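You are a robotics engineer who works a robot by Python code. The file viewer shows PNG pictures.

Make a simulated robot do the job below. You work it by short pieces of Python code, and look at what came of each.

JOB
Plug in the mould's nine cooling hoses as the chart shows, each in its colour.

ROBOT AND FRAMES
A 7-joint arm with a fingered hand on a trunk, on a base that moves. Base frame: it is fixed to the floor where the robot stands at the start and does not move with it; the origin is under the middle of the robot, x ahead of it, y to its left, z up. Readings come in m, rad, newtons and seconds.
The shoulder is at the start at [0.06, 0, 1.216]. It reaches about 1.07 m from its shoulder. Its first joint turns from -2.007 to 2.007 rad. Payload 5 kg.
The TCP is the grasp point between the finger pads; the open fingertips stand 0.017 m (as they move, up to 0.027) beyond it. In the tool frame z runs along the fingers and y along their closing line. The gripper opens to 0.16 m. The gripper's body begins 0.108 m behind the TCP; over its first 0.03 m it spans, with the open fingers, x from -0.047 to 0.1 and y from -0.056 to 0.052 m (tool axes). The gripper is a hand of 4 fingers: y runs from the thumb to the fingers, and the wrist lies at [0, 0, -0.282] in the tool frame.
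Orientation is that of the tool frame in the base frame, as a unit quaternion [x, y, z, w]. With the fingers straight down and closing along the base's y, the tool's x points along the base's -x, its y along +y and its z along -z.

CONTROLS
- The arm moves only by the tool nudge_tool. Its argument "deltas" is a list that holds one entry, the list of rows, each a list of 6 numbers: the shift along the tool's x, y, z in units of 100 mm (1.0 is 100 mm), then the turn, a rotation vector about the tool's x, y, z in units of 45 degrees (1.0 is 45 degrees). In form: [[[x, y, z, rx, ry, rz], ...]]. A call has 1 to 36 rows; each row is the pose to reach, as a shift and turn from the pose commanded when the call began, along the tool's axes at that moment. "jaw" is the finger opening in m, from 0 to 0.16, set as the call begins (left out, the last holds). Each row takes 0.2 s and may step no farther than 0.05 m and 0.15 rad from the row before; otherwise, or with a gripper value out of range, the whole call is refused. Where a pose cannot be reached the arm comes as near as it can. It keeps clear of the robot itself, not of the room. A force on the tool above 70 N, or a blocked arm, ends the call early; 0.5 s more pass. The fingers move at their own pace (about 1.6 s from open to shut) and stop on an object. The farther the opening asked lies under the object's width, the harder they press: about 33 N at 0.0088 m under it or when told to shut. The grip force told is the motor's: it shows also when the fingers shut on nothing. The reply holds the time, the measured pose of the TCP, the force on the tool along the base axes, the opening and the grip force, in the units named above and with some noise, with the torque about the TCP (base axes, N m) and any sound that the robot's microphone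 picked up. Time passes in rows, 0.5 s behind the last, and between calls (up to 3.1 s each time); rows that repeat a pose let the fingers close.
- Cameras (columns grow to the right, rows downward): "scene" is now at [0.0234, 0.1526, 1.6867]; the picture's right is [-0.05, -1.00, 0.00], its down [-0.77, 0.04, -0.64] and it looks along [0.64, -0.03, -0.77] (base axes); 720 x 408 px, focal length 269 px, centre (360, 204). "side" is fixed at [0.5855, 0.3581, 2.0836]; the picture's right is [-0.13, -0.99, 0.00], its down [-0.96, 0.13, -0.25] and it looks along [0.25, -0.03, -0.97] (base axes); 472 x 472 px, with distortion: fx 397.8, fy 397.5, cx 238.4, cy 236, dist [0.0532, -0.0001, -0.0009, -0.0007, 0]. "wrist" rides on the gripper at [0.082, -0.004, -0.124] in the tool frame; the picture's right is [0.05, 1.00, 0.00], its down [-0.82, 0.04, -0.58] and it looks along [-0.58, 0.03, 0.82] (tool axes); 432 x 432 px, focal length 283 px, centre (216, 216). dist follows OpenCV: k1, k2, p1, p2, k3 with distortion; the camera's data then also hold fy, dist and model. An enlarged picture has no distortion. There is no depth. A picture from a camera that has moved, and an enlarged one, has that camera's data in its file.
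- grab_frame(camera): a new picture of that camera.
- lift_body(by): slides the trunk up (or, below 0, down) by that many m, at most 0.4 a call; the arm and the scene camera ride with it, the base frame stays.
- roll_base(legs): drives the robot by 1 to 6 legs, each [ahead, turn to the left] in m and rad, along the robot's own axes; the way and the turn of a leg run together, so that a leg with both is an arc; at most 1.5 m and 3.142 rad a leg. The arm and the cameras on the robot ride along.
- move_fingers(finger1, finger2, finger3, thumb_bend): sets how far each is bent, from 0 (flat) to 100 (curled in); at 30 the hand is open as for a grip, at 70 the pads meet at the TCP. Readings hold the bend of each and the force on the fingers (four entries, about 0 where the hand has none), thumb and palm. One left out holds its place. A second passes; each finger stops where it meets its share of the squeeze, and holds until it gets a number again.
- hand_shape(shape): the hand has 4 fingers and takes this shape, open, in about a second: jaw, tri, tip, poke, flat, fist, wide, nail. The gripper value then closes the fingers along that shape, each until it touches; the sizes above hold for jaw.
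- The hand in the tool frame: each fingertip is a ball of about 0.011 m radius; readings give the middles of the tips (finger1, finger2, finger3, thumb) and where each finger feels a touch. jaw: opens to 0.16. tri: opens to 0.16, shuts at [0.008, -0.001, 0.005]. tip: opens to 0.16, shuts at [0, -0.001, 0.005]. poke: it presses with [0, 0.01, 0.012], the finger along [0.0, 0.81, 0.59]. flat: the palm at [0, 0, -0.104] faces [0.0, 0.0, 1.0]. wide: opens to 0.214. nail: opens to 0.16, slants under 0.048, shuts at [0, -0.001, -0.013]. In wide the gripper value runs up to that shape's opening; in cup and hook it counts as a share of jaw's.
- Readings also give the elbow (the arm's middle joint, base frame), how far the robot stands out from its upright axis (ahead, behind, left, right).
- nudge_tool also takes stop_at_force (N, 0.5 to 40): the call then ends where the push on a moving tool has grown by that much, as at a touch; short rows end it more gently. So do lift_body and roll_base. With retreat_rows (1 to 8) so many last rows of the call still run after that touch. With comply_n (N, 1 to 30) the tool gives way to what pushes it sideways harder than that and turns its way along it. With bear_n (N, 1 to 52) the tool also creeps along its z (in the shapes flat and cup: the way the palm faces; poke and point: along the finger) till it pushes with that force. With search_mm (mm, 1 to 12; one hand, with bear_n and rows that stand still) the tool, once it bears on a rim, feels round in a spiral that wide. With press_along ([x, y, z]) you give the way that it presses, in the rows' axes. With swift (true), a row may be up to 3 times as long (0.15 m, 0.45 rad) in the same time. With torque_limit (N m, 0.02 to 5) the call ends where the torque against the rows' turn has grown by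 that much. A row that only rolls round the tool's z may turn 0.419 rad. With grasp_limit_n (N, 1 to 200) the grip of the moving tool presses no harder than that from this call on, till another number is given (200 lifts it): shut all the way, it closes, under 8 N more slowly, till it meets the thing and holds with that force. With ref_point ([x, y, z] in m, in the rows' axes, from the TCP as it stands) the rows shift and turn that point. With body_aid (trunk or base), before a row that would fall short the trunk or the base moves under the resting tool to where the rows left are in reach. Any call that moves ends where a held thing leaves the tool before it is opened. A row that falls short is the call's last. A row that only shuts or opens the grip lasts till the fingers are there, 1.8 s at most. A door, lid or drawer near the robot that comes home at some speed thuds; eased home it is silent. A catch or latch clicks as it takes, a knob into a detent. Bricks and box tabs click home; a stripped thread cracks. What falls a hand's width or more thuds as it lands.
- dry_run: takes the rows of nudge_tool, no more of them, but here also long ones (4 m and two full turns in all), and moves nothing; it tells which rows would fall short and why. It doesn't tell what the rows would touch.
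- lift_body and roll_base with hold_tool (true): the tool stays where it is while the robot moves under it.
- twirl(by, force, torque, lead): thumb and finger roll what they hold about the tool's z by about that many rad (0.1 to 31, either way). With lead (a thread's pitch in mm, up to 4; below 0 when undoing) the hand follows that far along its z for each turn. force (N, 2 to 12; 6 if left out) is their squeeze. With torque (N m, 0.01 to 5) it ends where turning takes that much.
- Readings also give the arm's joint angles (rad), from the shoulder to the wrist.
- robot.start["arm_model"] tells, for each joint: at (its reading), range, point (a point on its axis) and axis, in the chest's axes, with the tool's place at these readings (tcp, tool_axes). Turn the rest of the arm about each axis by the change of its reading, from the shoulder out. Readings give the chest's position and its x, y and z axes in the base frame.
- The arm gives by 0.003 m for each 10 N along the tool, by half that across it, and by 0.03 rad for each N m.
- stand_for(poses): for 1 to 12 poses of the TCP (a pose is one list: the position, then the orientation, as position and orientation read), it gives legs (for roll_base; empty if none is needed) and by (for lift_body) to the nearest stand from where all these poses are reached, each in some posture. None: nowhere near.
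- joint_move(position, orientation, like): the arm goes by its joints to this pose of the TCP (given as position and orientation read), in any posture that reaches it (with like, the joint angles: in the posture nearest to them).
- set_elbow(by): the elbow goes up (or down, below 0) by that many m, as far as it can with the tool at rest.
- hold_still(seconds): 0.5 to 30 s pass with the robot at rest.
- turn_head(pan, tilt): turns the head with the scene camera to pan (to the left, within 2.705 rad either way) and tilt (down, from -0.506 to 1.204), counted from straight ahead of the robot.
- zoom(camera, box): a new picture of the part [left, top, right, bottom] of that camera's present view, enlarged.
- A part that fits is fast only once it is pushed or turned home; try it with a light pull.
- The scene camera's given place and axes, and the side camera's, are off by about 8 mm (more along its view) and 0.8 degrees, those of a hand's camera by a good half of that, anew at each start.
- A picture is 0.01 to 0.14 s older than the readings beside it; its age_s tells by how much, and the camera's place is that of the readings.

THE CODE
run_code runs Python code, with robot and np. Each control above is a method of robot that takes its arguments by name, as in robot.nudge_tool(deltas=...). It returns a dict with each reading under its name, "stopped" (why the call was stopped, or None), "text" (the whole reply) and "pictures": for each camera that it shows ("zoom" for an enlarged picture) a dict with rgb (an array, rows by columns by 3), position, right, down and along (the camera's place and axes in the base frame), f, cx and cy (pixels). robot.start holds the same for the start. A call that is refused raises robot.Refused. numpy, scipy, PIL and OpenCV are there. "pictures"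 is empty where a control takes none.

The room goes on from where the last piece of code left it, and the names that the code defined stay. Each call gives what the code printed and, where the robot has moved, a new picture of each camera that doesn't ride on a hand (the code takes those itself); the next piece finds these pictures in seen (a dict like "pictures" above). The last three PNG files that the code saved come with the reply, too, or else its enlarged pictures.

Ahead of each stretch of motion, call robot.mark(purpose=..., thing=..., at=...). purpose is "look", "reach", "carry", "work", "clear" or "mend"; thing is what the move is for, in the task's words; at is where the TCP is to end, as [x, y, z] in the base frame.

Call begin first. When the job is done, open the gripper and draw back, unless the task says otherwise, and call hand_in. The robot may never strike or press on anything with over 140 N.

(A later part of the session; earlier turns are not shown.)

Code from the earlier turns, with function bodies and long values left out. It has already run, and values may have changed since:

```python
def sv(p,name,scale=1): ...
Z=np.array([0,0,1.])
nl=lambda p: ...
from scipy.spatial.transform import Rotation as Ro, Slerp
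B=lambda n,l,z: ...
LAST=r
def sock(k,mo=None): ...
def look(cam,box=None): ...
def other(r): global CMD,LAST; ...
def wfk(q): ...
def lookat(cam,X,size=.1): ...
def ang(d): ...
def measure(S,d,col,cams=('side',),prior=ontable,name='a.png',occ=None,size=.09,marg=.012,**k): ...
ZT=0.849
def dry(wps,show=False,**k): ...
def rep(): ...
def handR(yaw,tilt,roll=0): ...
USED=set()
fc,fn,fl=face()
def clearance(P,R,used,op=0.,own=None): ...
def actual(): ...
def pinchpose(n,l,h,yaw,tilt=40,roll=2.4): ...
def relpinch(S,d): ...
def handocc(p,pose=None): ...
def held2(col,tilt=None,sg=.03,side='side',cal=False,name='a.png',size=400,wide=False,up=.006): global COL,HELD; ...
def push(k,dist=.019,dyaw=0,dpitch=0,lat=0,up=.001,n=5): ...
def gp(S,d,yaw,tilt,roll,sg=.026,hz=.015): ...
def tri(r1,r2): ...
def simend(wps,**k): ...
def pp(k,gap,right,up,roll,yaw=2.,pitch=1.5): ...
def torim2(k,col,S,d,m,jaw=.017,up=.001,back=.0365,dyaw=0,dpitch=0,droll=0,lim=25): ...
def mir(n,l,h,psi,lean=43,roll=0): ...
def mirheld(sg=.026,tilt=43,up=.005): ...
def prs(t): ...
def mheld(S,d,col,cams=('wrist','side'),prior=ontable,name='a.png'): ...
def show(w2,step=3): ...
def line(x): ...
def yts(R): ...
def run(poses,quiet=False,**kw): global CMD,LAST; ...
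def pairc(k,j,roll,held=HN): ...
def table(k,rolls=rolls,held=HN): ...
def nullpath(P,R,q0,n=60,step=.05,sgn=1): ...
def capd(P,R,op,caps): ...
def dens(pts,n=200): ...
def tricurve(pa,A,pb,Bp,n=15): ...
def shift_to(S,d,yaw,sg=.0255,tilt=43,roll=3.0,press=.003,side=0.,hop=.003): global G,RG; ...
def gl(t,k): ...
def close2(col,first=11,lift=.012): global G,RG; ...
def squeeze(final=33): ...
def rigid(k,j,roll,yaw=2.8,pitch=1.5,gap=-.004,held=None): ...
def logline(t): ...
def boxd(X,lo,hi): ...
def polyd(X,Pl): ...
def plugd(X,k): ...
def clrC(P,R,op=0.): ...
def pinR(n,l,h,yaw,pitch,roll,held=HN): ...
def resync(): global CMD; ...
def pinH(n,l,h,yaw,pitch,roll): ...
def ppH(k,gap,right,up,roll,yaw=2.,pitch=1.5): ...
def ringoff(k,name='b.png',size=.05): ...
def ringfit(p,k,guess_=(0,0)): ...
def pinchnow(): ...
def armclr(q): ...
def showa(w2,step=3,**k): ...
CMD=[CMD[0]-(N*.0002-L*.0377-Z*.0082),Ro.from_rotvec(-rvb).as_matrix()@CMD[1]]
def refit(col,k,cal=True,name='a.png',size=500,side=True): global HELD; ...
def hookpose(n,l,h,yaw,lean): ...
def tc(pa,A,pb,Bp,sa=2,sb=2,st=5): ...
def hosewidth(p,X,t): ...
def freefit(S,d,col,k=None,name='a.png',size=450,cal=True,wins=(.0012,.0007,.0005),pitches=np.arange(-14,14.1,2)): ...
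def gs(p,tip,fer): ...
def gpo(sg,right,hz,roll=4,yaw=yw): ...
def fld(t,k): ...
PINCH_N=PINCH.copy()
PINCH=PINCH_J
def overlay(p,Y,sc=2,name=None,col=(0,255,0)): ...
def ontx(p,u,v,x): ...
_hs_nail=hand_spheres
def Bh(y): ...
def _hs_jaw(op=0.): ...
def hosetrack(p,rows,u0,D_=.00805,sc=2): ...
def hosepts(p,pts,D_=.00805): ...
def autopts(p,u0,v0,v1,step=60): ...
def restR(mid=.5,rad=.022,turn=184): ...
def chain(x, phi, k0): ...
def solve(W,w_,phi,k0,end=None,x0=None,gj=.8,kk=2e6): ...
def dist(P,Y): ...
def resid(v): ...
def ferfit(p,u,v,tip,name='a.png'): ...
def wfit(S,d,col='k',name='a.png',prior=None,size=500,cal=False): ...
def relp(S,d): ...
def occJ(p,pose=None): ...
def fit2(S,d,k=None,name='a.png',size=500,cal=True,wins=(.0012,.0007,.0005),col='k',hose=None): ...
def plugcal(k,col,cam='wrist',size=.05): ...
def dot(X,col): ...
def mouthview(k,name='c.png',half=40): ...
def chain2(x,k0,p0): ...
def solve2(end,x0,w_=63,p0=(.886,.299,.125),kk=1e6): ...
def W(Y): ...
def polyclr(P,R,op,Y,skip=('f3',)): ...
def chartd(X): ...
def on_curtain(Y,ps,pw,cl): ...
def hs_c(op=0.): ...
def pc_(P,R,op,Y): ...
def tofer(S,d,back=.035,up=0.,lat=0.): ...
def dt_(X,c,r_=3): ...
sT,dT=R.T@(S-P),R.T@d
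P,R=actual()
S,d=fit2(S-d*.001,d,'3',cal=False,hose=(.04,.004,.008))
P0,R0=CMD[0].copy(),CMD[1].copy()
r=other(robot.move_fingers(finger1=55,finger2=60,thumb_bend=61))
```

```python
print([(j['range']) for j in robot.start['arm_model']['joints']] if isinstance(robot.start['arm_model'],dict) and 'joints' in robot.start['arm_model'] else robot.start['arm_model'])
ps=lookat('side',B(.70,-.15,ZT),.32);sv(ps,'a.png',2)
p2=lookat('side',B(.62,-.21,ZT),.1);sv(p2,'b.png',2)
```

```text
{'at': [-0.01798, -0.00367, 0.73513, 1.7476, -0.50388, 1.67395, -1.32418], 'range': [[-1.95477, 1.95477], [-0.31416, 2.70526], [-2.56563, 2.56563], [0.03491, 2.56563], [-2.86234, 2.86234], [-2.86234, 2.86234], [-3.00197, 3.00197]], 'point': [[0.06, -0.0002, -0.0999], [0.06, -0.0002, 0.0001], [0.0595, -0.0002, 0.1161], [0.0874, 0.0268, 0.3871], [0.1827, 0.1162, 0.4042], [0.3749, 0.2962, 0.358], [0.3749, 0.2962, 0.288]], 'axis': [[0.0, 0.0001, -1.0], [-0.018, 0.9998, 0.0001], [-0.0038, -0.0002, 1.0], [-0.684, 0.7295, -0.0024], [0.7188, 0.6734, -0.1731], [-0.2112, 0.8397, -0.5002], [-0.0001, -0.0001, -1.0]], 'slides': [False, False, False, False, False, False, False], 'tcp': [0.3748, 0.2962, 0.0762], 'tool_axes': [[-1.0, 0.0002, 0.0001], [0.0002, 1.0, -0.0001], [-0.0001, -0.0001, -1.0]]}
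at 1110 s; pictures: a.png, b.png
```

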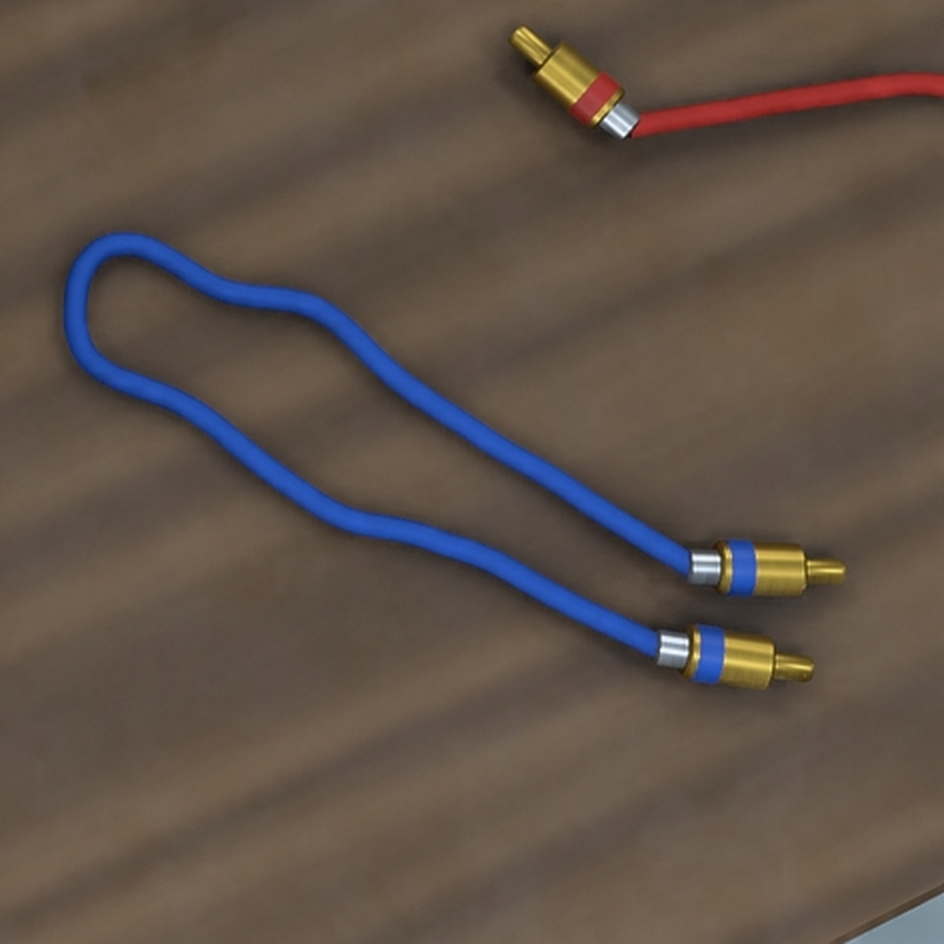

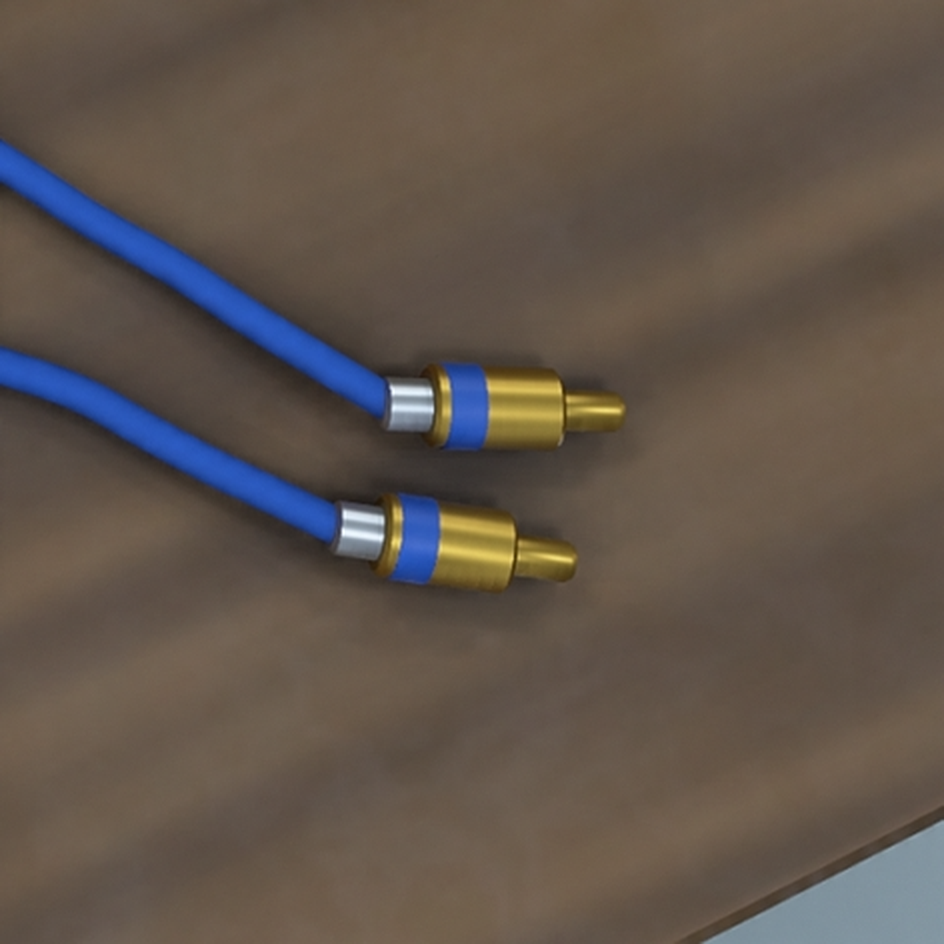

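```python
Sa,da=gs(p2,(578/2,562/2),(333/2,527/2));Sa,da,_=measure(Sa,da,'b',name='a.png')
Sb,db=gs(p2,(627/2,412/2),(385/2,403/2));Sb,db,_=measure(Sb,db,'b',name='b.png')
ya=ang(da)[0];Ga=nl(Sa-da*.035)-[0,0,ZT];print(Ga,ya)
P0,R0=CMD[0].copy(),CMD[1].copy();x_=nl(P0+R0@PINCH)-[0,0,ZT];print(x_,yts(R0))
w=[pinchpose(.85,.235,.24,4,38,2),pinchpose(.79,.17,.275,-15,28,2),pinchpose(.72,-.02,.19,-70,25,0),pinchpose(Ga[0]+.012,Ga[1]+.02,.075,ya+3,34,0),pinchpose(Ga[0],Ga[1],.012,ya+3,34,0)]
showa(w,step=2)
```

```text
plug [ 0.6021 -0.2051  0.8582] (-125.0, 0.5) 230
plug [ 0.6241 -0.2301  0.8582] (-119.2, 0.8) 242
[ 0.6222 -0.1764  0.0089] -125.0
[0.8935 0.2315 0.1832] (np.float64(1.0), np.float64(40.9), np.float64(2.0))
[0.886 0.232 0.193] [-0.94  1.16 -0.96  1.99 -0.56 -0.84  0.17  0.  ] (0.362, array([0.47, 0.41, 1.51])) (334, 'f1')
[0.847 0.228 0.239] [-1.    1.   -1.03  2.1  -0.76 -0.82  0.24  0.  ] (0.405, array([0.44, 0.4 , 1.56])) (355, 'f1')
[0.806 0.185 0.264] [-1.02  0.86 -1.07  2.17 -1.11 -0.66  0.54  0.  ] (0.445, array([0.42, 0.38, 1.61])) (392, 'f1')
[0.778 0.136 0.26 ] [-1.01  0.84 -1.09  2.2  -1.31 -0.57  0.83  0.  ] (0.457, array([0.42, 0.37, 1.61])) (422, 'f1')
[0.759 0.085 0.237] [-0.94  0.89 -1.06  2.21 -1.37 -0.5   1.05  0.  ] (0.449, array([0.44, 0.37, 1.6 ])) (437, 'cam')
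[0.74  0.034 0.214] [-0.87  0.96 -1.04  2.19 -1.48 -0.48  1.35  0.  ] (0.441, array([0.47, 0.36, 1.58])) (450, 'cam')
[ 0.721 -0.015  0.19 ] [-0.79  1.06 -1.04  2.14 -1.59 -0.5   1.69  0.  ] (0.426, array([0.5 , 0.36, 1.54])) (465, 'cam')
[ 0.698 -0.056  0.16 ] [-0.75  1.2  -1.04  2.08 -1.68 -0.55  2.05  0.  ] (0.399, array([0.52, 0.36, 1.49])) (474, 'cam')
[ 0.674 -0.094  0.128] [-0.7   1.35 -1.05  2.   -1.75 -0.63  2.42  0.  ] (0.364, array([0.54, 0.35, 1.43])) (489, 'cam')
[ 0.65  -0.132  0.096] [-0.62  1.49 -1.06  1.89 -1.81 -0.75  2.78  0.  ] (0.344, array([0.56, 0.33, 1.38])) (516, 'cam')
[ 0.629 -0.165  0.049] [-0.53  1.61 -1.04  1.78 -1.81 -0.79  2.98  0.  ] (0.344, array([0.58, 0.3 , 1.33])) (541, 'cam')
[ 0.622 -0.176  0.012] [-0.49  1.68 -1.    1.73 -1.79 -0.75  2.97  0.  ] (0.345, array([0.58, 0.28, 1.31])) (545, 'cam')
[ 0.622 -0.176  0.012] [-0.49  1.68 -1.    1.73 -1.79 -0.75  2.97  0.  ] (0.345, array([0.58, 0.28, 1.31])) (545, 'cam')
23 every row is in reach
at 1110 s; pictures: scene, side, a.png, b.png
```

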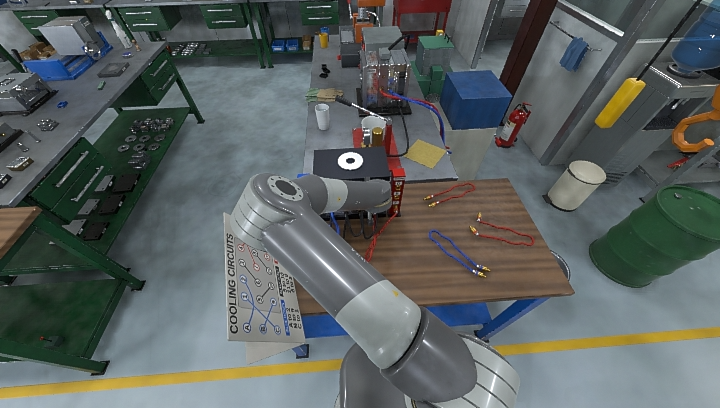

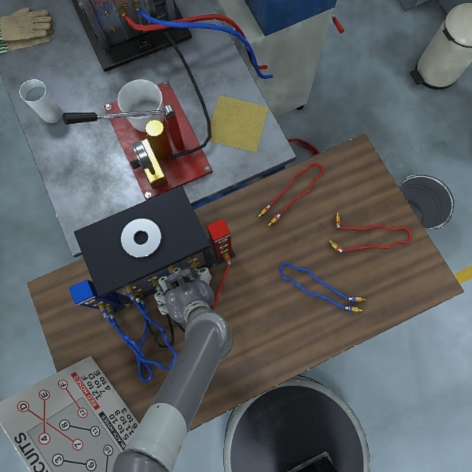

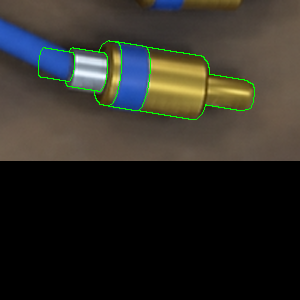

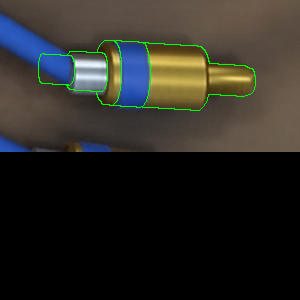

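```python
r=run(dry([pinchpose(.868,.233,.212,2,40,2),pinchpose(.835,.225,.25,0,36,2)],vmax=.028),quiet=True);print(r['force'],r.get('heard'))
Pg,Rg=pinchpose(Ga[0],Ga[1],.012,-119,34,0)
robot.mark(purpose='reach',thing='last blue hose, first plug',at=Pg.tolist())
other(robot.move_fingers(finger1=0,finger2=65,thumb_bend=64))
w=[pinchpose(.78,.16,.275,-20,28,2),pinchpose(.72,-.02,.19,-70,25,0),pinchpose(Ga[0]+.008,Ga[1]+.014,.07,-119,34,0),pinchpose(Ga[0],Ga[1],.034,-119,34,0)]
r=run(dry(w,rad=.05)+[w[-1]]);print(r['fingertips'],r['bend'])
sv(look('wrist'),'b.png',2);sv(lookat('side',B(.82,.26,ZT+.12),.36),'a.png',2)
```

```text
[-0.4, 0.6, -0.4] None
t 1117.4 nl [ 0.624  -0.1747  0.884 ] err [-0.2286 -0.3638 -3.186 ] F [-0.6  0.7 -0.1] T [-0.02 -0.02  0.  ] gap 0.1395 grip 0.0 q [-0.51  1.62 -1.    1.8  -1.78 -0.7   2.85]  
[[0.0296, 0.1255, -0.015], [-0.0005, 0.0207, 0.0061], [-0.0297, -0.0257, -0.0535], [0.0001, -0.0253, 0.0042]] [0.0, 65.0, 100.0, 64.0]
at 1117 s; pictures: scene, side, b.png, a.png
```

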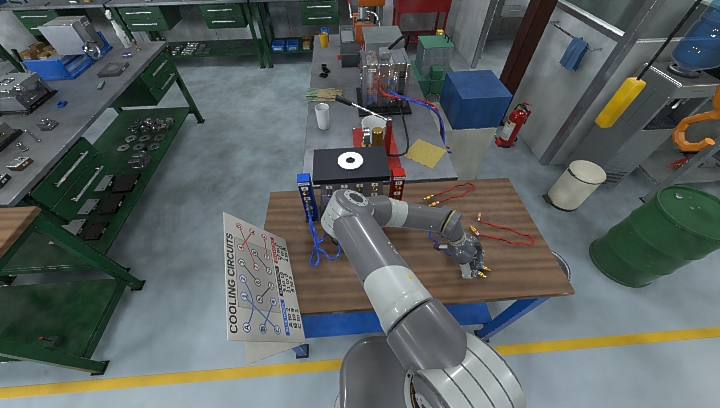

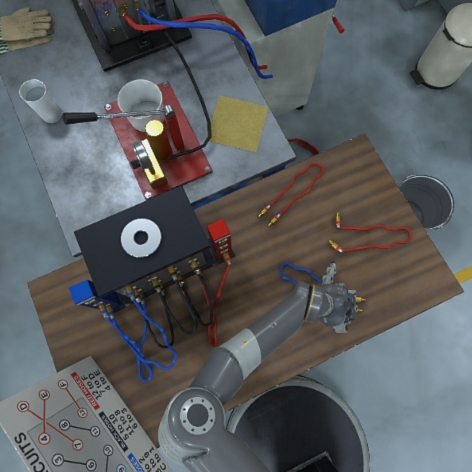

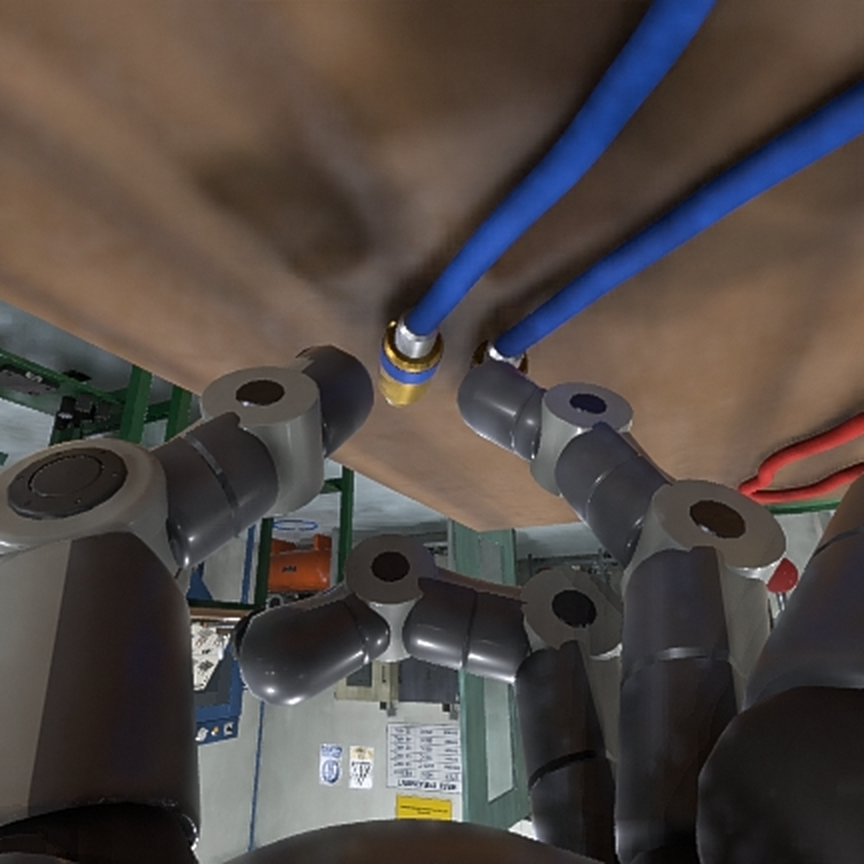

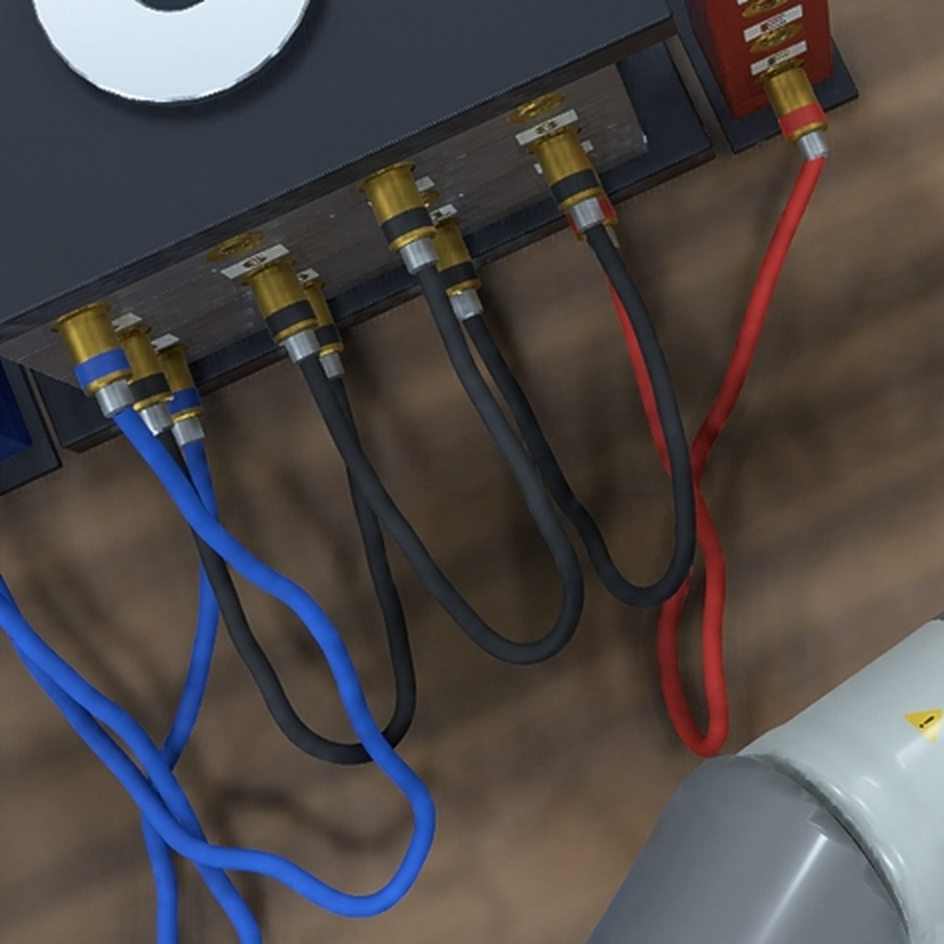

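```python
Sa,da,_=measure(Sa,da,'b',cams=('wrist',),name='a.png',occ=lambda p:occJ(p),size=.06);relp(Sa,da)
for t in (20,24,28,34):
    P,R=pinchpose(.9235-.033,.299,.185,5,t,0);print(t,[(round(a*1e3),b) for a,b in clearance(P,R,USED,.004)][:4])
T=np.array(LAST['fingertips'])
for lean,roll in ((26,-1.5),(24,-2),(28,-1)):
    R=handR(-119,lean,roll);print(lean,roll,[round((R@(t_-PINCH))[2]*1e3,1) for t_ in (T[0],[0,.0163,.0043],[0,-.0165,.003],T[1],T[3])])
```

```text
plug [ 0.601  -0.2064  0.8581] (-126.1, -0.2) 245
back 36.7 lat 0.7 up 21.7 | t 33.8 yaw -9.3
20 [(-3, 'f3-top'), (8, 'f3-face'), (10, 'th-3'), (16, 'f2-1')]
24 [(1, 'f3-top'), (11, 'th-3'), (11, 'f3-face'), (16, 'f2-1')]
28 [(5, 'f3-top'), (11, 'th-3'), (15, 'f3-face'), (15, 'f2-1')]
34 [(11, 'f3-top'), (11, 'th-3'), (15, 'f2-1'), (19, 'th-face')]
26 -1.5 [np.float64(8.2), np.float64(1.1), np.float64(1.4), np.float64(-0.2), np.float64(0.1)]
24 -2 [np.float64(8.5), np.float64(0.9), np.float64(1.6), np.float64(-0.4), np.float64(0.3)]
28 -1 [np.float64(8.0), np.float64(1.2), np.float64(1.2), np.float64(-0.0), np.float64(-0.2)]
at 1117 s; pictures: a.png
```

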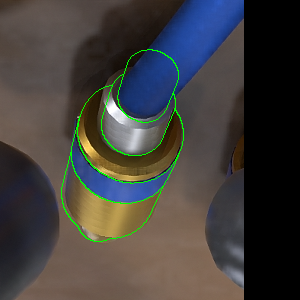

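```python
T=np.array(LAST['fingertips'])
for roll in (-2,-3,-3.5):
    R=handR(-120,28,roll);print(roll,[round((R@(t_-PINCH))[2]*1e3,1) for t_ in (T[0],[0,.0163,.0043],[0,-.0165,.003],T[1],T[3])])
Rg=handR(-120,28,-2.6);MID=np.array([0,-.0008,.0037])
m,Pa,Ra=pinchnow();e_=Pa-CMD[0];e_[2]=0;print(nl(e_))
tgt=Sa-da*.0353;tgt[2]=ZT+.0117
Pg=tgt-Rg@MID-e_
r=run(dry([(Pg-da*.004+Z*.014,Rg),(Pg-da*.001+Z*.007,Rg)],vmax=.012,rad=.005))
r=run([(Pg+Z*.003,Rg),(Pg,Rg),(Pg-Z*.003,Rg)],stop_at_force=2.5)
P,R=actual();print('balls h',[round(((P+R@np.array(t_))[2]-ZT)*1e3,1) for t_ in r['fingertips']],r['finger forces'])
Sa,da,_=measure(Sa,da,'b',cams=('wrist',),name='a.png',occ=lambda p:occJ(p),size=.06);relp(Sa,da)
sv(look('wrist',[150,130,290,270]),'b.png',2)
```

```text
-2 [np.float64(5.8), np.float64(0.9), np.float64(1.5), np.float64(-0.4), np.float64(0.3)]
-3 [np.float64(3.6), np.float64(0.6), np.float64(1.8), np.float64(-0.8), np.float64(0.7)]
-3.5 [np.float64(2.5), np.float64(0.4), np.float64(1.9), np.float64(-1.0), np.float64(0.9)]
[-0.001   0.0008  0.    ]
t 1118.3 nl [ 0.6246 -0.1763  0.8708] err [-0.3767  0.3482 -0.176 ] F [-0.6  1.   2.7] T [ 0.03  0.07 -0.01] gap 0.1392 grip 1.2 q [-0.4   1.58 -0.96  1.76 -1.74 -0.74  2.76]  
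t 1119.1 nl [ 0.624  -0.1759  0.8704] err [0. 0. 0.] F [1.  0.3 3.5] T [0.08 0.09 0.  ] gap 0.1396 grip 1.8 q [-0.4   1.58 -0.96  1.76 -1.74 -0.74  2.76] STOP stopped in row 2: the force on the tool changed by as much as was asked; the commanded pose now lies on the row's line, as far along as the tool got 
balls h [np.float64(21.5), np.float64(16.6), np.float64(82.7), np.float64(17.4)] [0.0, 0.1, 0.1, 0.0, 3.4, 0.0]
plug [ 0.5998 -0.2072  0.858 ] (-125.9, -0.1) 281
back 37.3 lat 1.3 up 7.9 | t 27.8 yaw -7.5
at 1119 s; pictures: scene, side, a.png, b.png
```

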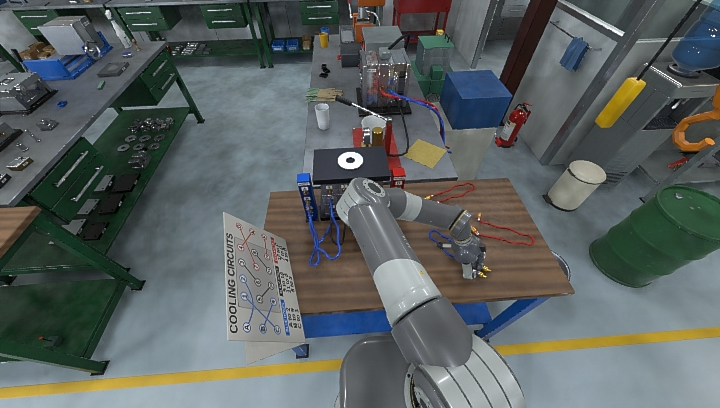

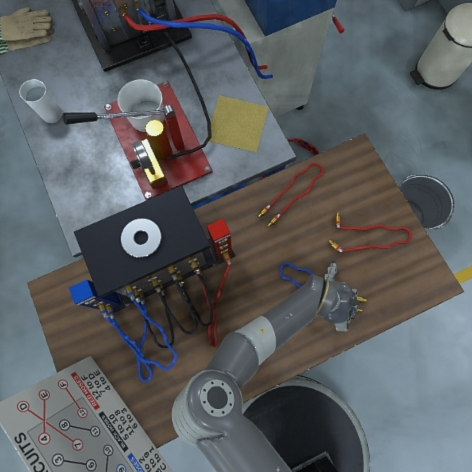

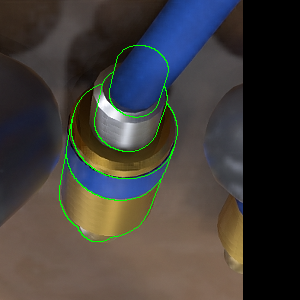

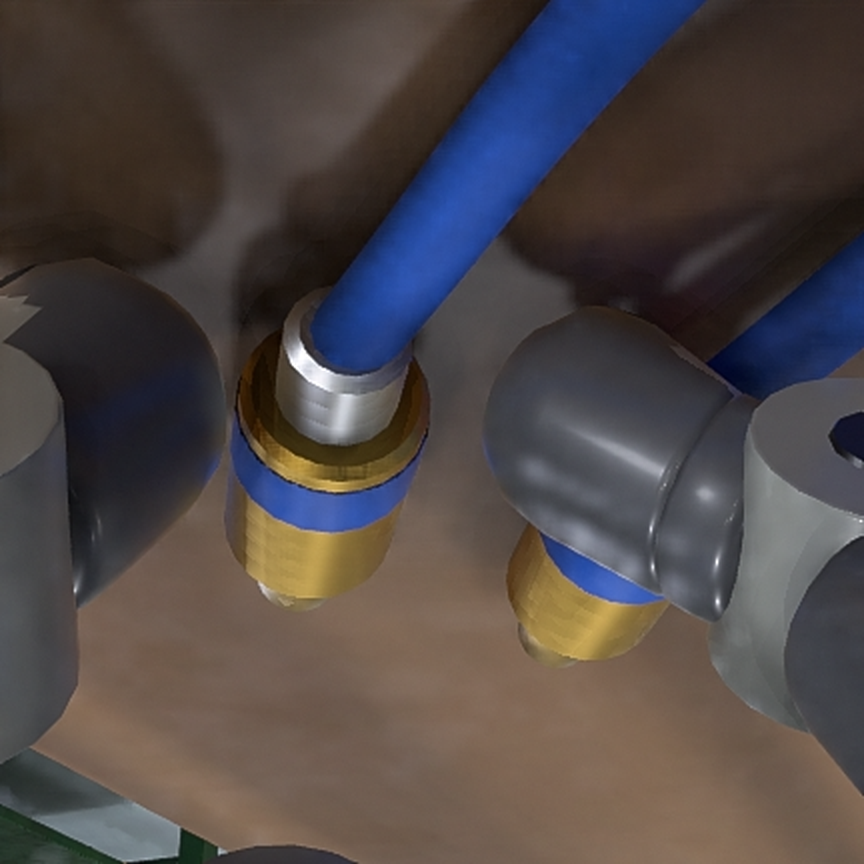

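```python
robot.mark(purpose='work',thing='second plug of the last blue hose, nudged aside',at=CMD[0].tolist())
r=run([(CMD[0]+Z*.0012+da*.003,CMD[1])],quiet=True)
r=other(robot.move_fingers(finger2=43));print(r['fingertips'],r['finger forces'],r['force'])
sv(look('wrist'),'b.png',2);p2=lookat('side',B(.63,-.21,ZT),.16);sv(p2,'a.png',1)
```

```text
[[0.0306, 0.1259, -0.0152], [0.0002, 0.0637, 0.007], [-0.0297, -0.0257, -0.0535], [0.0001, -0.0251, 0.0048]] [0.0, 0.0, 0.0, 0.0, 0.0, 0.1] [-1.1, -0.4, 0.0]
at 1122 s; pictures: scene, side, b.png, a.png
```

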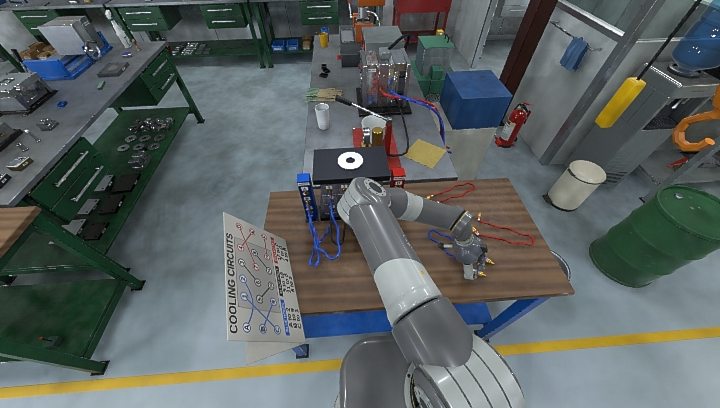

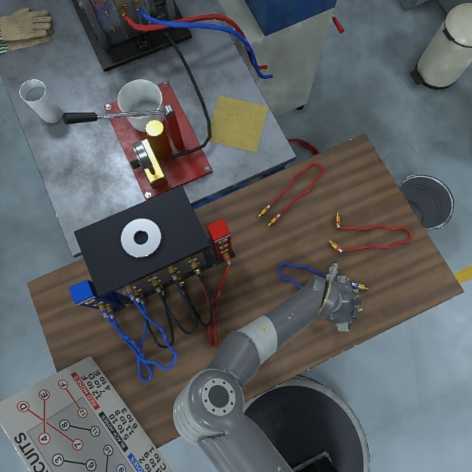

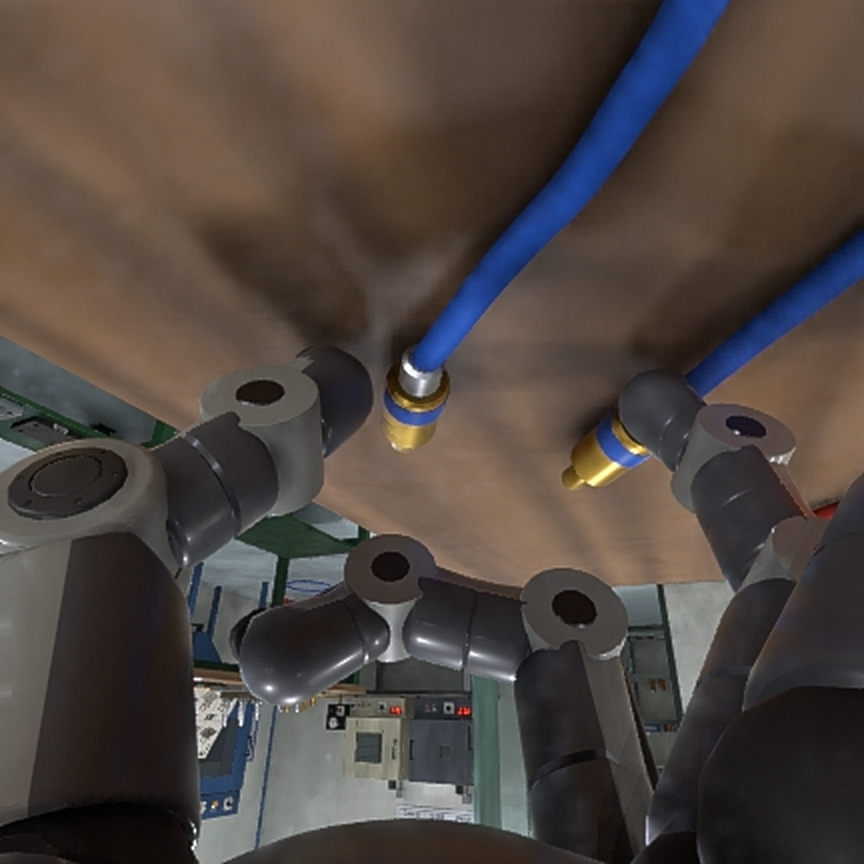

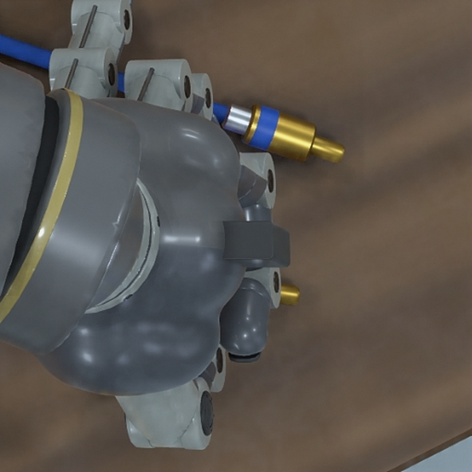

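```python
PINCH=PINCH_N;hand_spheres=_hs_nail
S,d=Sa,da
G,RG=gp(S,d,ang(d)[0]+2,43,3,sg=.026,hz=.0162)
showa([(G+Z*.035,RG),(G,RG)],step=3)
robot.mark(purpose='reach',thing='last blue hose, first plug',at=G.tolist())
r=run(dry([(CMD[0]+Z*.015,CMD[1]),(G+Z*.04,RG)],rad=.01))
r=other(robot.hand_shape(shape='nail'));print(r['bend'],r['fingertips'])
r=run([tuple(CMD)]*3+dry([(G+Z*.018,RG)],vmax=.005),jaw=.028,grasp_limit_n=30);print(r['bend'],r['fingertips'])
S,d,im=measure(S,d,'b',cams=('wrist',),occ=handocc,name='a.png');relpinch(S,d);sv(look('wrist'),'b.png',2)
```

```text
[ 0.623 -0.174  0.036] [-0.41  1.59 -0.98  1.76 -1.75 -0.73  2.8   0.  ] (0.382, array([0.59, 0.26, 1.34])) (548, 'cam')
[ 0.615 -0.186  0.045] [-0.64  1.93 -1.2   1.72 -1.58 -0.99  3.    0.04] (0.262, array([0.54, 0.32, 1.22])) (540, 'wrist')
[ 0.615 -0.186  0.016] [-0.63  1.99 -1.19  1.66 -1.57 -0.98  3.    0.05] (0.256, array([0.53, 0.31, 1.2 ])) (528, 'wrist')
6 would fall short: row 4, 5, 6 (row 4: joint 7 at its end (1 is at the shoulder); short by 0.006 m and 0.07 rad; another posture of the arm reaches the last pose; with body_aid the robot looks for a place from which the rows are in reach)
[[-0.4   1.56 -0.98  1.78 -1.74 -0.74  2.75  0.  ]
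 [-0.62  1.87 -1.18  1.75 -1.61 -0.95  3.    0.02]]
Traceback (most recent call last):
  File "code639", line 6, in <module>
    r=run(dry([(CMD[0]+Z*.015,CMD[1]),(G+Z*.04,RG)],rad=.01))
          ~~~^^^^^^^^^^^^^^^^^^^^^^^^^^^^^^^^^^^^^^^^^^^^^^^
  File "code34", line 6, in dry
    if 'every row is in reach' not in t: print(simq(poses)[::3].round(2));raise RuntimeError(t)
                                                                          ^^^^^^^^^^^^^^^^^^^^^
RuntimeError: would fall short: row 5 (row 5: joint 7 at its end (1 is at the shoulder); short by 0.005 m and 0.07 rad; another posture of the arm reaches the last pose; with body_aid the robot looks for a place from which the rows are in reach)
at 1122 s; pictures: scene, side
```

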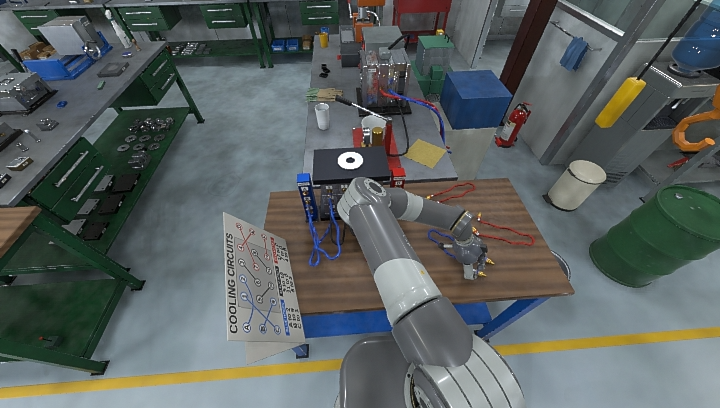

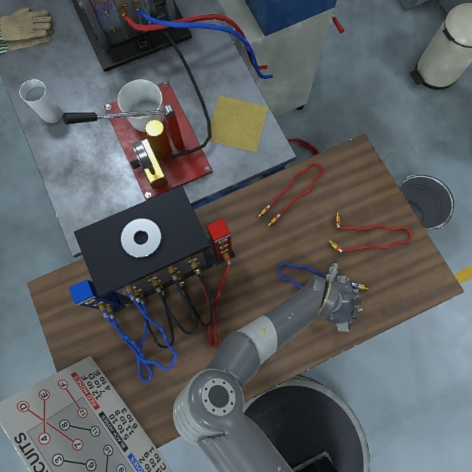

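```python
c=np.array(LAST['chest position']);Rc=np.array(LAST['chest axes']).T
from scipy.optimize import least_squares
def ikq3(P,R,q3,q0):
    def f(x):
        q=np.r_[x[:2],q3,x[2:]];p,Rr,pts=wfk(q);return np.r_[p-P,Ro.from_matrix(Rr@R.T).as_rotvec()*.3]
    s=least_squares(f,np.r_[q0[:2],q0[3:]]);return np.r_[s.x[:2],q3,s.x[2:]],s.cost
for yaw in (-124,-118):
    G,RG=gp(S,d,yaw,43,3,sg=.026,hz=.0162);q=np.array(LAST['joint angles'])
    for q3 in (-1.3,-1.1,-.9,-.7,-.5,-.3):
        q,cst=ikq3(G,RG,q3,q);print(yaw,q.round(2),round(cst,6),nl(wfk(q)[2][3]).round(2))
```

```text
-124 [-0.69  2.13 -1.3   1.66 -1.36 -1.16  3.21] 0.0 [0.5  0.31 1.15]
-124 [-0.58  1.88 -1.1   1.66 -1.77 -0.85  3.2 ] 0.0 [0.55 0.3  1.23]
-124 [-0.44  1.67 -0.9   1.66 -2.27 -0.62  3.39] 0.0 [0.59 0.27 1.31]
-124 [-0.28  1.51 -0.7   1.66 -2.88 -0.51  3.79] 0.0 [0.61 0.22 1.36]
-124 [-0.12  1.4  -0.5   1.66 -3.45 -0.55  4.24] 0.0 [0.61 0.16 1.4 ]
-124 [ 0.05  1.33 -0.3   1.66 -3.83 -0.68  4.56] 0.0 [0.61 0.1  1.43]
-118 [-0.75  2.19 -1.3   1.72 -1.25 -1.14  3.07] 0.0 [0.48 0.32 1.14]
-118 [-0.63  1.91 -1.1   1.72 -1.66 -0.79  3.03] 0.0 [0.54 0.32 1.22]
-118 [-0.48  1.68 -0.9   1.72 -2.19 -0.51  3.2 ] 0.0 [0.58 0.28 1.3 ]
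-118 [-0.31  1.51 -0.7   1.72 -2.95 -0.39  3.73] 0.0 [0.6  0.23 1.36]
-118 [-0.14  1.39 -0.5   1.72 -3.65 -0.45  4.32] 0.0 [0.61 0.17 1.4 ]
-118 [ 0.04  1.31 -0.3   1.72 -4.03 -0.61  4.64] 0.0 [0.61 0.11 1.43]
at 1122 s; pictures: none, as the robot has not moved
```

```python
for yaw in (-120,-115,-110):
  for tilt in (36,39,42):
    G,RG=gp(S,d,yaw,tilt,3,sg=.026,hz=.0162);o=[]
    for q3 in (-1.1,-1.0,-.9):
        q,cst=ikq3(G,RG,q3,np.array(LAST['joint angles']));o.append(round(q[6],2))
    print(yaw,tilt,o)
```

```text
-120 36 [np.float64(2.86), np.float64(2.87), np.float64(2.94)]
-120 39 [np.float64(2.96), np.float64(2.99), np.float64(3.08)]
-120 42 [np.float64(3.05), np.float64(3.1), np.float64(3.22)]
-115 36 [np.float64(2.7), np.float64(2.68), np.float64(2.72)]
-115 39 [np.float64(2.8), np.float64(2.8), np.float64(2.88)]
-115 42 [np.float64(2.9), np.float64(2.92), np.float64(3.04)]
-110 36 [np.float64(2.54), np.float64(2.48), np.float64(2.46)]
-110 39 [np.float64(2.63), np.float64(2.59), np.float64(2.62)]
-110 42 [np.float64(2.73), np.float64(2.72), np.float64(2.8)]
at 1122 s; pictures: none, as the robot has not moved
```

```python
G,RG=gp(S,d,-119,39,3,sg=.026,hz=.0162)
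r=run(dry([(CMD[0]+Z*.015,CMD[1]),(G+Z*.04,RG)],rad=.01))
r=other(robot.hand_shape(shape='nail'));print(r['bend'],r['fingertips'])
r=run([tuple(CMD)]*3+dry([(G+Z*.018,RG)],vmax=.005),jaw=.028,grasp_limit_n=30);print(r['bend'],r['fingertips'])
S,d,im=measure(S,d,'b',cams=('wrist',),occ=handocc,name='a.png');relpinch(S,d);sv(look('wrist'),'b.png',2)
```

```text
t 1123.3 nl [ 0.6139 -0.1941  0.8954] err [0.1188 0.5568 0.0684] F [-0.2  0.2  0. ] T [-0.01  0.01  0.05] gap 0.1397 grip 0.1 q [-0.55  1.68 -1.03  1.82 -1.79 -0.66  2.9 ]  
[2.0, 30.0, 12.0, 31.0] [[0.0299, 0.123, -0.0138], [-0.0002, 0.09, 0.0059], [-0.03, 0.1138, -0.0062], [0.0004, -0.0868, 0.0062]]
t 1128.7 nl [ 0.6138 -0.1963  0.8731] err [ 0.0405 -1.6258 -0.2316] F [0.3 0.3 0.4] T [0.03 0.01 0.  ] gap 0.0282 grip 0.1 q [-0.53  1.72 -1.01  1.77 -1.78 -0.65  2.93]  
[1.0, 68.0, 1.0, 54.0] [[0.0301, 0.1239, -0.0135], [0.0002, 0.0236, -0.0111], [-0.0306, 0.1243, -0.015], [0.0, -0.027, -0.0142]]
plug [ 0.6043 -0.2095  0.8582] (-126.6, -0.8) 225
pinch back 25.2 left -4.6 up 24.4 | tilt 38.3 yaw -9.5
at 1129 s; pictures: scene, side, a.png, b.png
```

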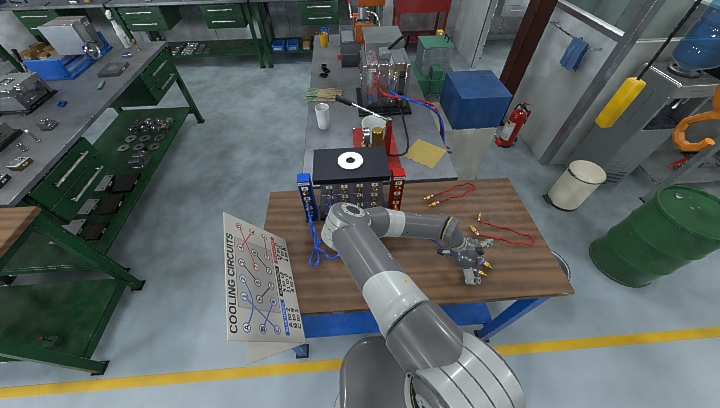

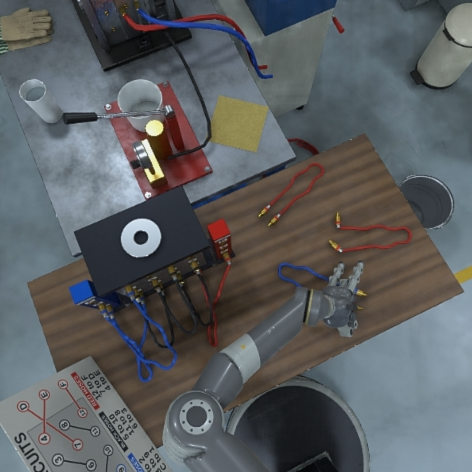

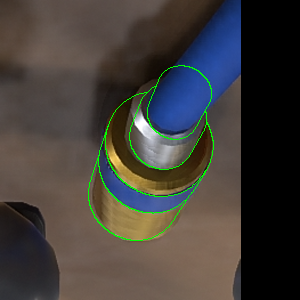

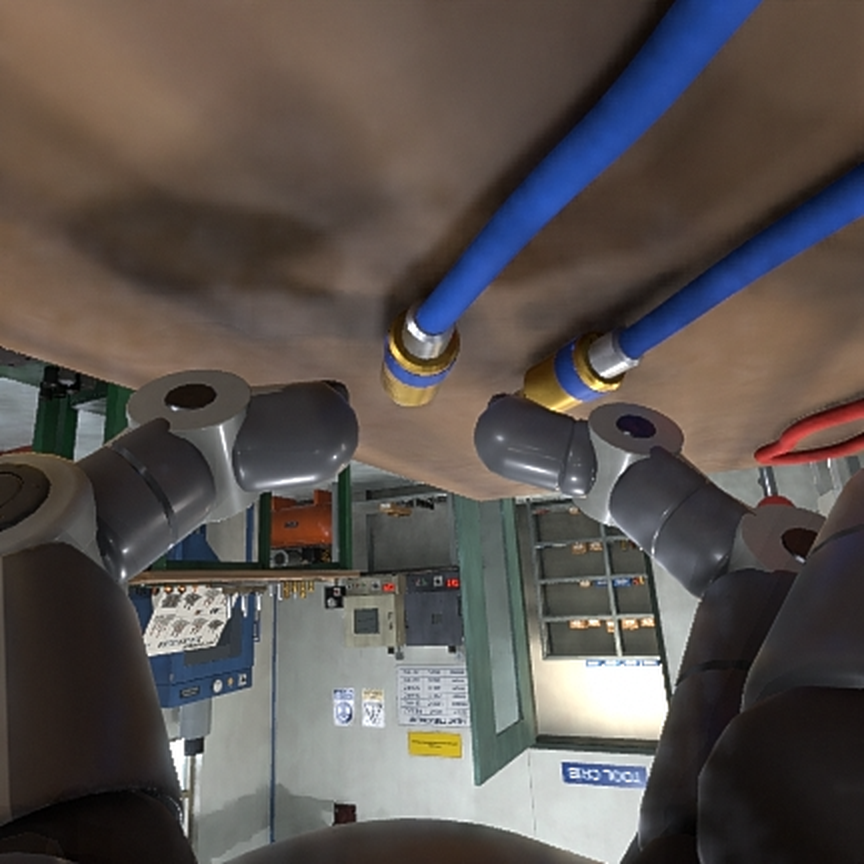

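```python
pw=look('wrist');S2,d2=gs(pw,(520/2,398/2),(628/2,347/2));S2,d2,_=measure(S2,d2,'b',cams=('wrist',),occ=handocc,name='c.png')
G,RG=gp(S,d,-120.5,39,3,sg=.026,hz=.0162)
print(capd(G,RG,.0115,[('p2',S2-d2*.004,S2-d2*.024,.0089),('f2',S2-d2*.028,S2-d2*.037,.0053)]))
r=run(dry([(G+Z*.006,RG)],vmax=.008),quiet=True)
r=shift_to(S,d,-120.5,sg=.026,tilt=39,press=.0036)
S,d,im=measure(S,d,'b',cams=('wrist',),occ=handocc,name='a.png');relpinch(S,d);sv(look('wrist'),'b.png',2);print(r['joint angles'],r['force'])
```

```text
plug [ 0.6356 -0.2468  0.8594] (-143.5, 4.0) 311
[('p2', 'f2', np.float64(8.5)), ('f2', 'f2', np.float64(6.0)), ('bench', 'f1', np.float64(0.4))]
t 1131.0 nl [ 0.6166 -0.1974  0.8537] err [-1.9572 -0.9119  1.9684] F [-2.8  0.3 11.4] T [ 0.14 -0.01  0.09] gap 0.0282 grip 0.1 q [-0.52  1.77 -1.02  1.71 -1.78 -0.69  3.  ]  
 pinch z 0.8644 ff [1.6, 0.0, 0.0, 0.0, 9.8, 0.0] touch [[0.0353, 0.1233, -0.0076], None, None, [0.0067, -0.0269, -0.0034]] tips [[29.8, 125.6, -15.3], [0.2, 23.6, -11.1], [-30.6, 124.3, -15.0], [-0.1, -25.8, -14.5]]
plug [ 0.6046 -0.2092  0.8581] (-126.3, -1.3) 318
pinch back 25.1 left -1.2 up 5.6 | tilt 39.1 yaw -8.2
[-0.522, 1.772, -1.023, 1.714, -1.777, -0.693, 2.997] [-2.7, -0.6, 11.4]
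at 1131 s; pictures: scene, side, c.png, a.png, b.png
```

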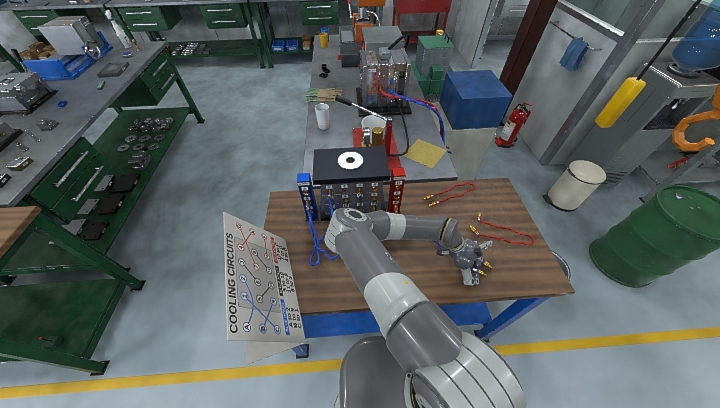

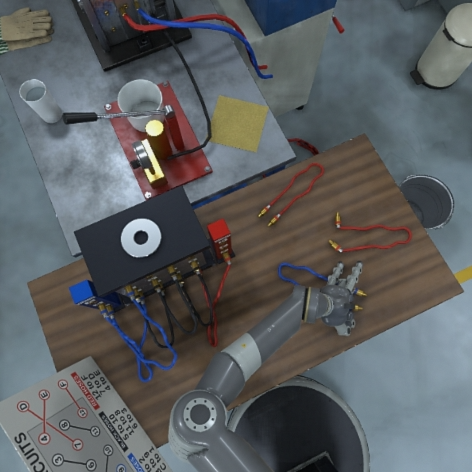

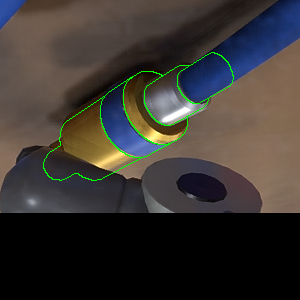

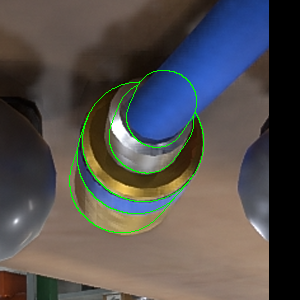

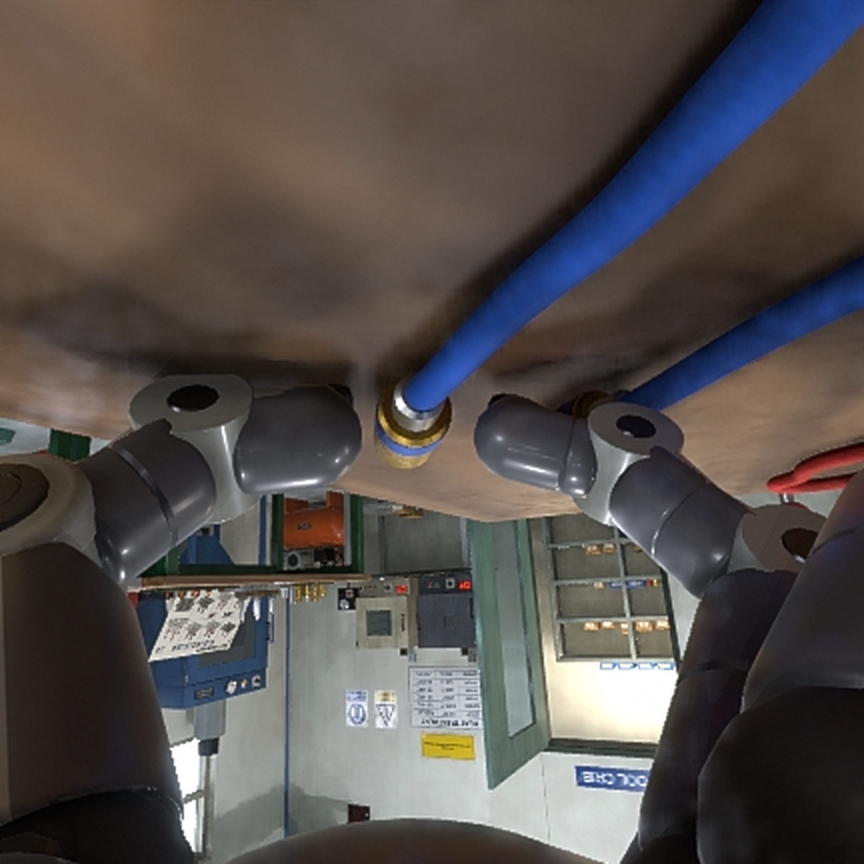

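```python
r=run([(CMD[0]+Z*.0012,CMD[1])],quiet=True);rep()
ok=close2('b',lift=.014);print(ok)
if ok: print(squeeze())
sv(look('wrist'),'b.png',2)
S,d,im=held2('b',tilt=39,sg=.025,wide=True,name='a.png',size=500)
```

```text
pinch z 0.8643 ff [2.1, 0.0, 0.0, 0.0, 7.6, 0.1] touch [[0.0359, 0.1232, -0.0069], None, None, [0.0073, -0.0276, -0.0035]] tips [[30.3, 124.6, -14.2], [0.2, 23.6, -11.1], [-30.6, 124.3, -15.0], [0.7, -27.3, -14.0]]
 pinch z 0.8663 ff [4.9, 7.9, 0.0, 0.1, 11.1, 0.0] touch [[0.0368, 0.1203, -0.005], [0.0, 0.0038, -0.0097], None, [0.0017, -0.0148, -0.0071]] tips [[29.4, 121.3, -11.3], [0.3, 12.7, -13.2], [-29.6, 114.3, -6.0], [0.0, -20.6, -15.9]]
gap 0.0113 g 11.1
 pinch z 0.8765 ff [0.9, 6.4, 0.1, 0.0, 6.4, 0.0] touch [[0.0354, 0.1073, 0.0053], [0.0014, 0.0051, -0.0096], None, [-0.0001, -0.0116, -0.0101]] tips [[30.3, 108.3, -2.3], [-0.5, 12.6, -12.2], [-29.8, 99.0, 3.3], [0.0, -20.7, -13.9]]
gap 0.0105 g 6.0 None
True
 pinch z 0.8779 ff [3.2, 28.0, 0.1, 0.0, 28.0, 0.1] touch [[0.0362, 0.1026, 0.0073], [-0.0002, 0.006, -0.0036], None, [-0.0025, -0.0106, -0.0044]] tips [[30.1, 102.4, 0.9], [0.4, 13.9, -10.7], [-29.6, 95.9, 4.0], [0.5, -20.0, -13.7]]
gap 0.0065 g 32.5 None
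 pinch z 0.8762 ff [0.0, 27.9, 0.0, 0.0, 27.9, 0.0] touch [None, [-0.001, 0.0063, -0.0043], None, [-0.002, -0.0109, -0.0047]] tips [[30.1, 125.8, -16.8], [0.4, 13.9, -10.7], [-31.1, 126.0, -16.3], [0.5, -20.0, -13.7]]
True
plug [ 0.6078 -0.2088  0.8696] (-120.1, -0.7) (36.4, -0.5, -0.3, -0.5, 'alt', 29.1) (40.7, 0.0, 0.1, -0.0) | back 23.9 up 5.4, y -1.4, tilt 39.6 yaw -1.9
at 1136 s; pictures: scene, side, b.png, a.png
```

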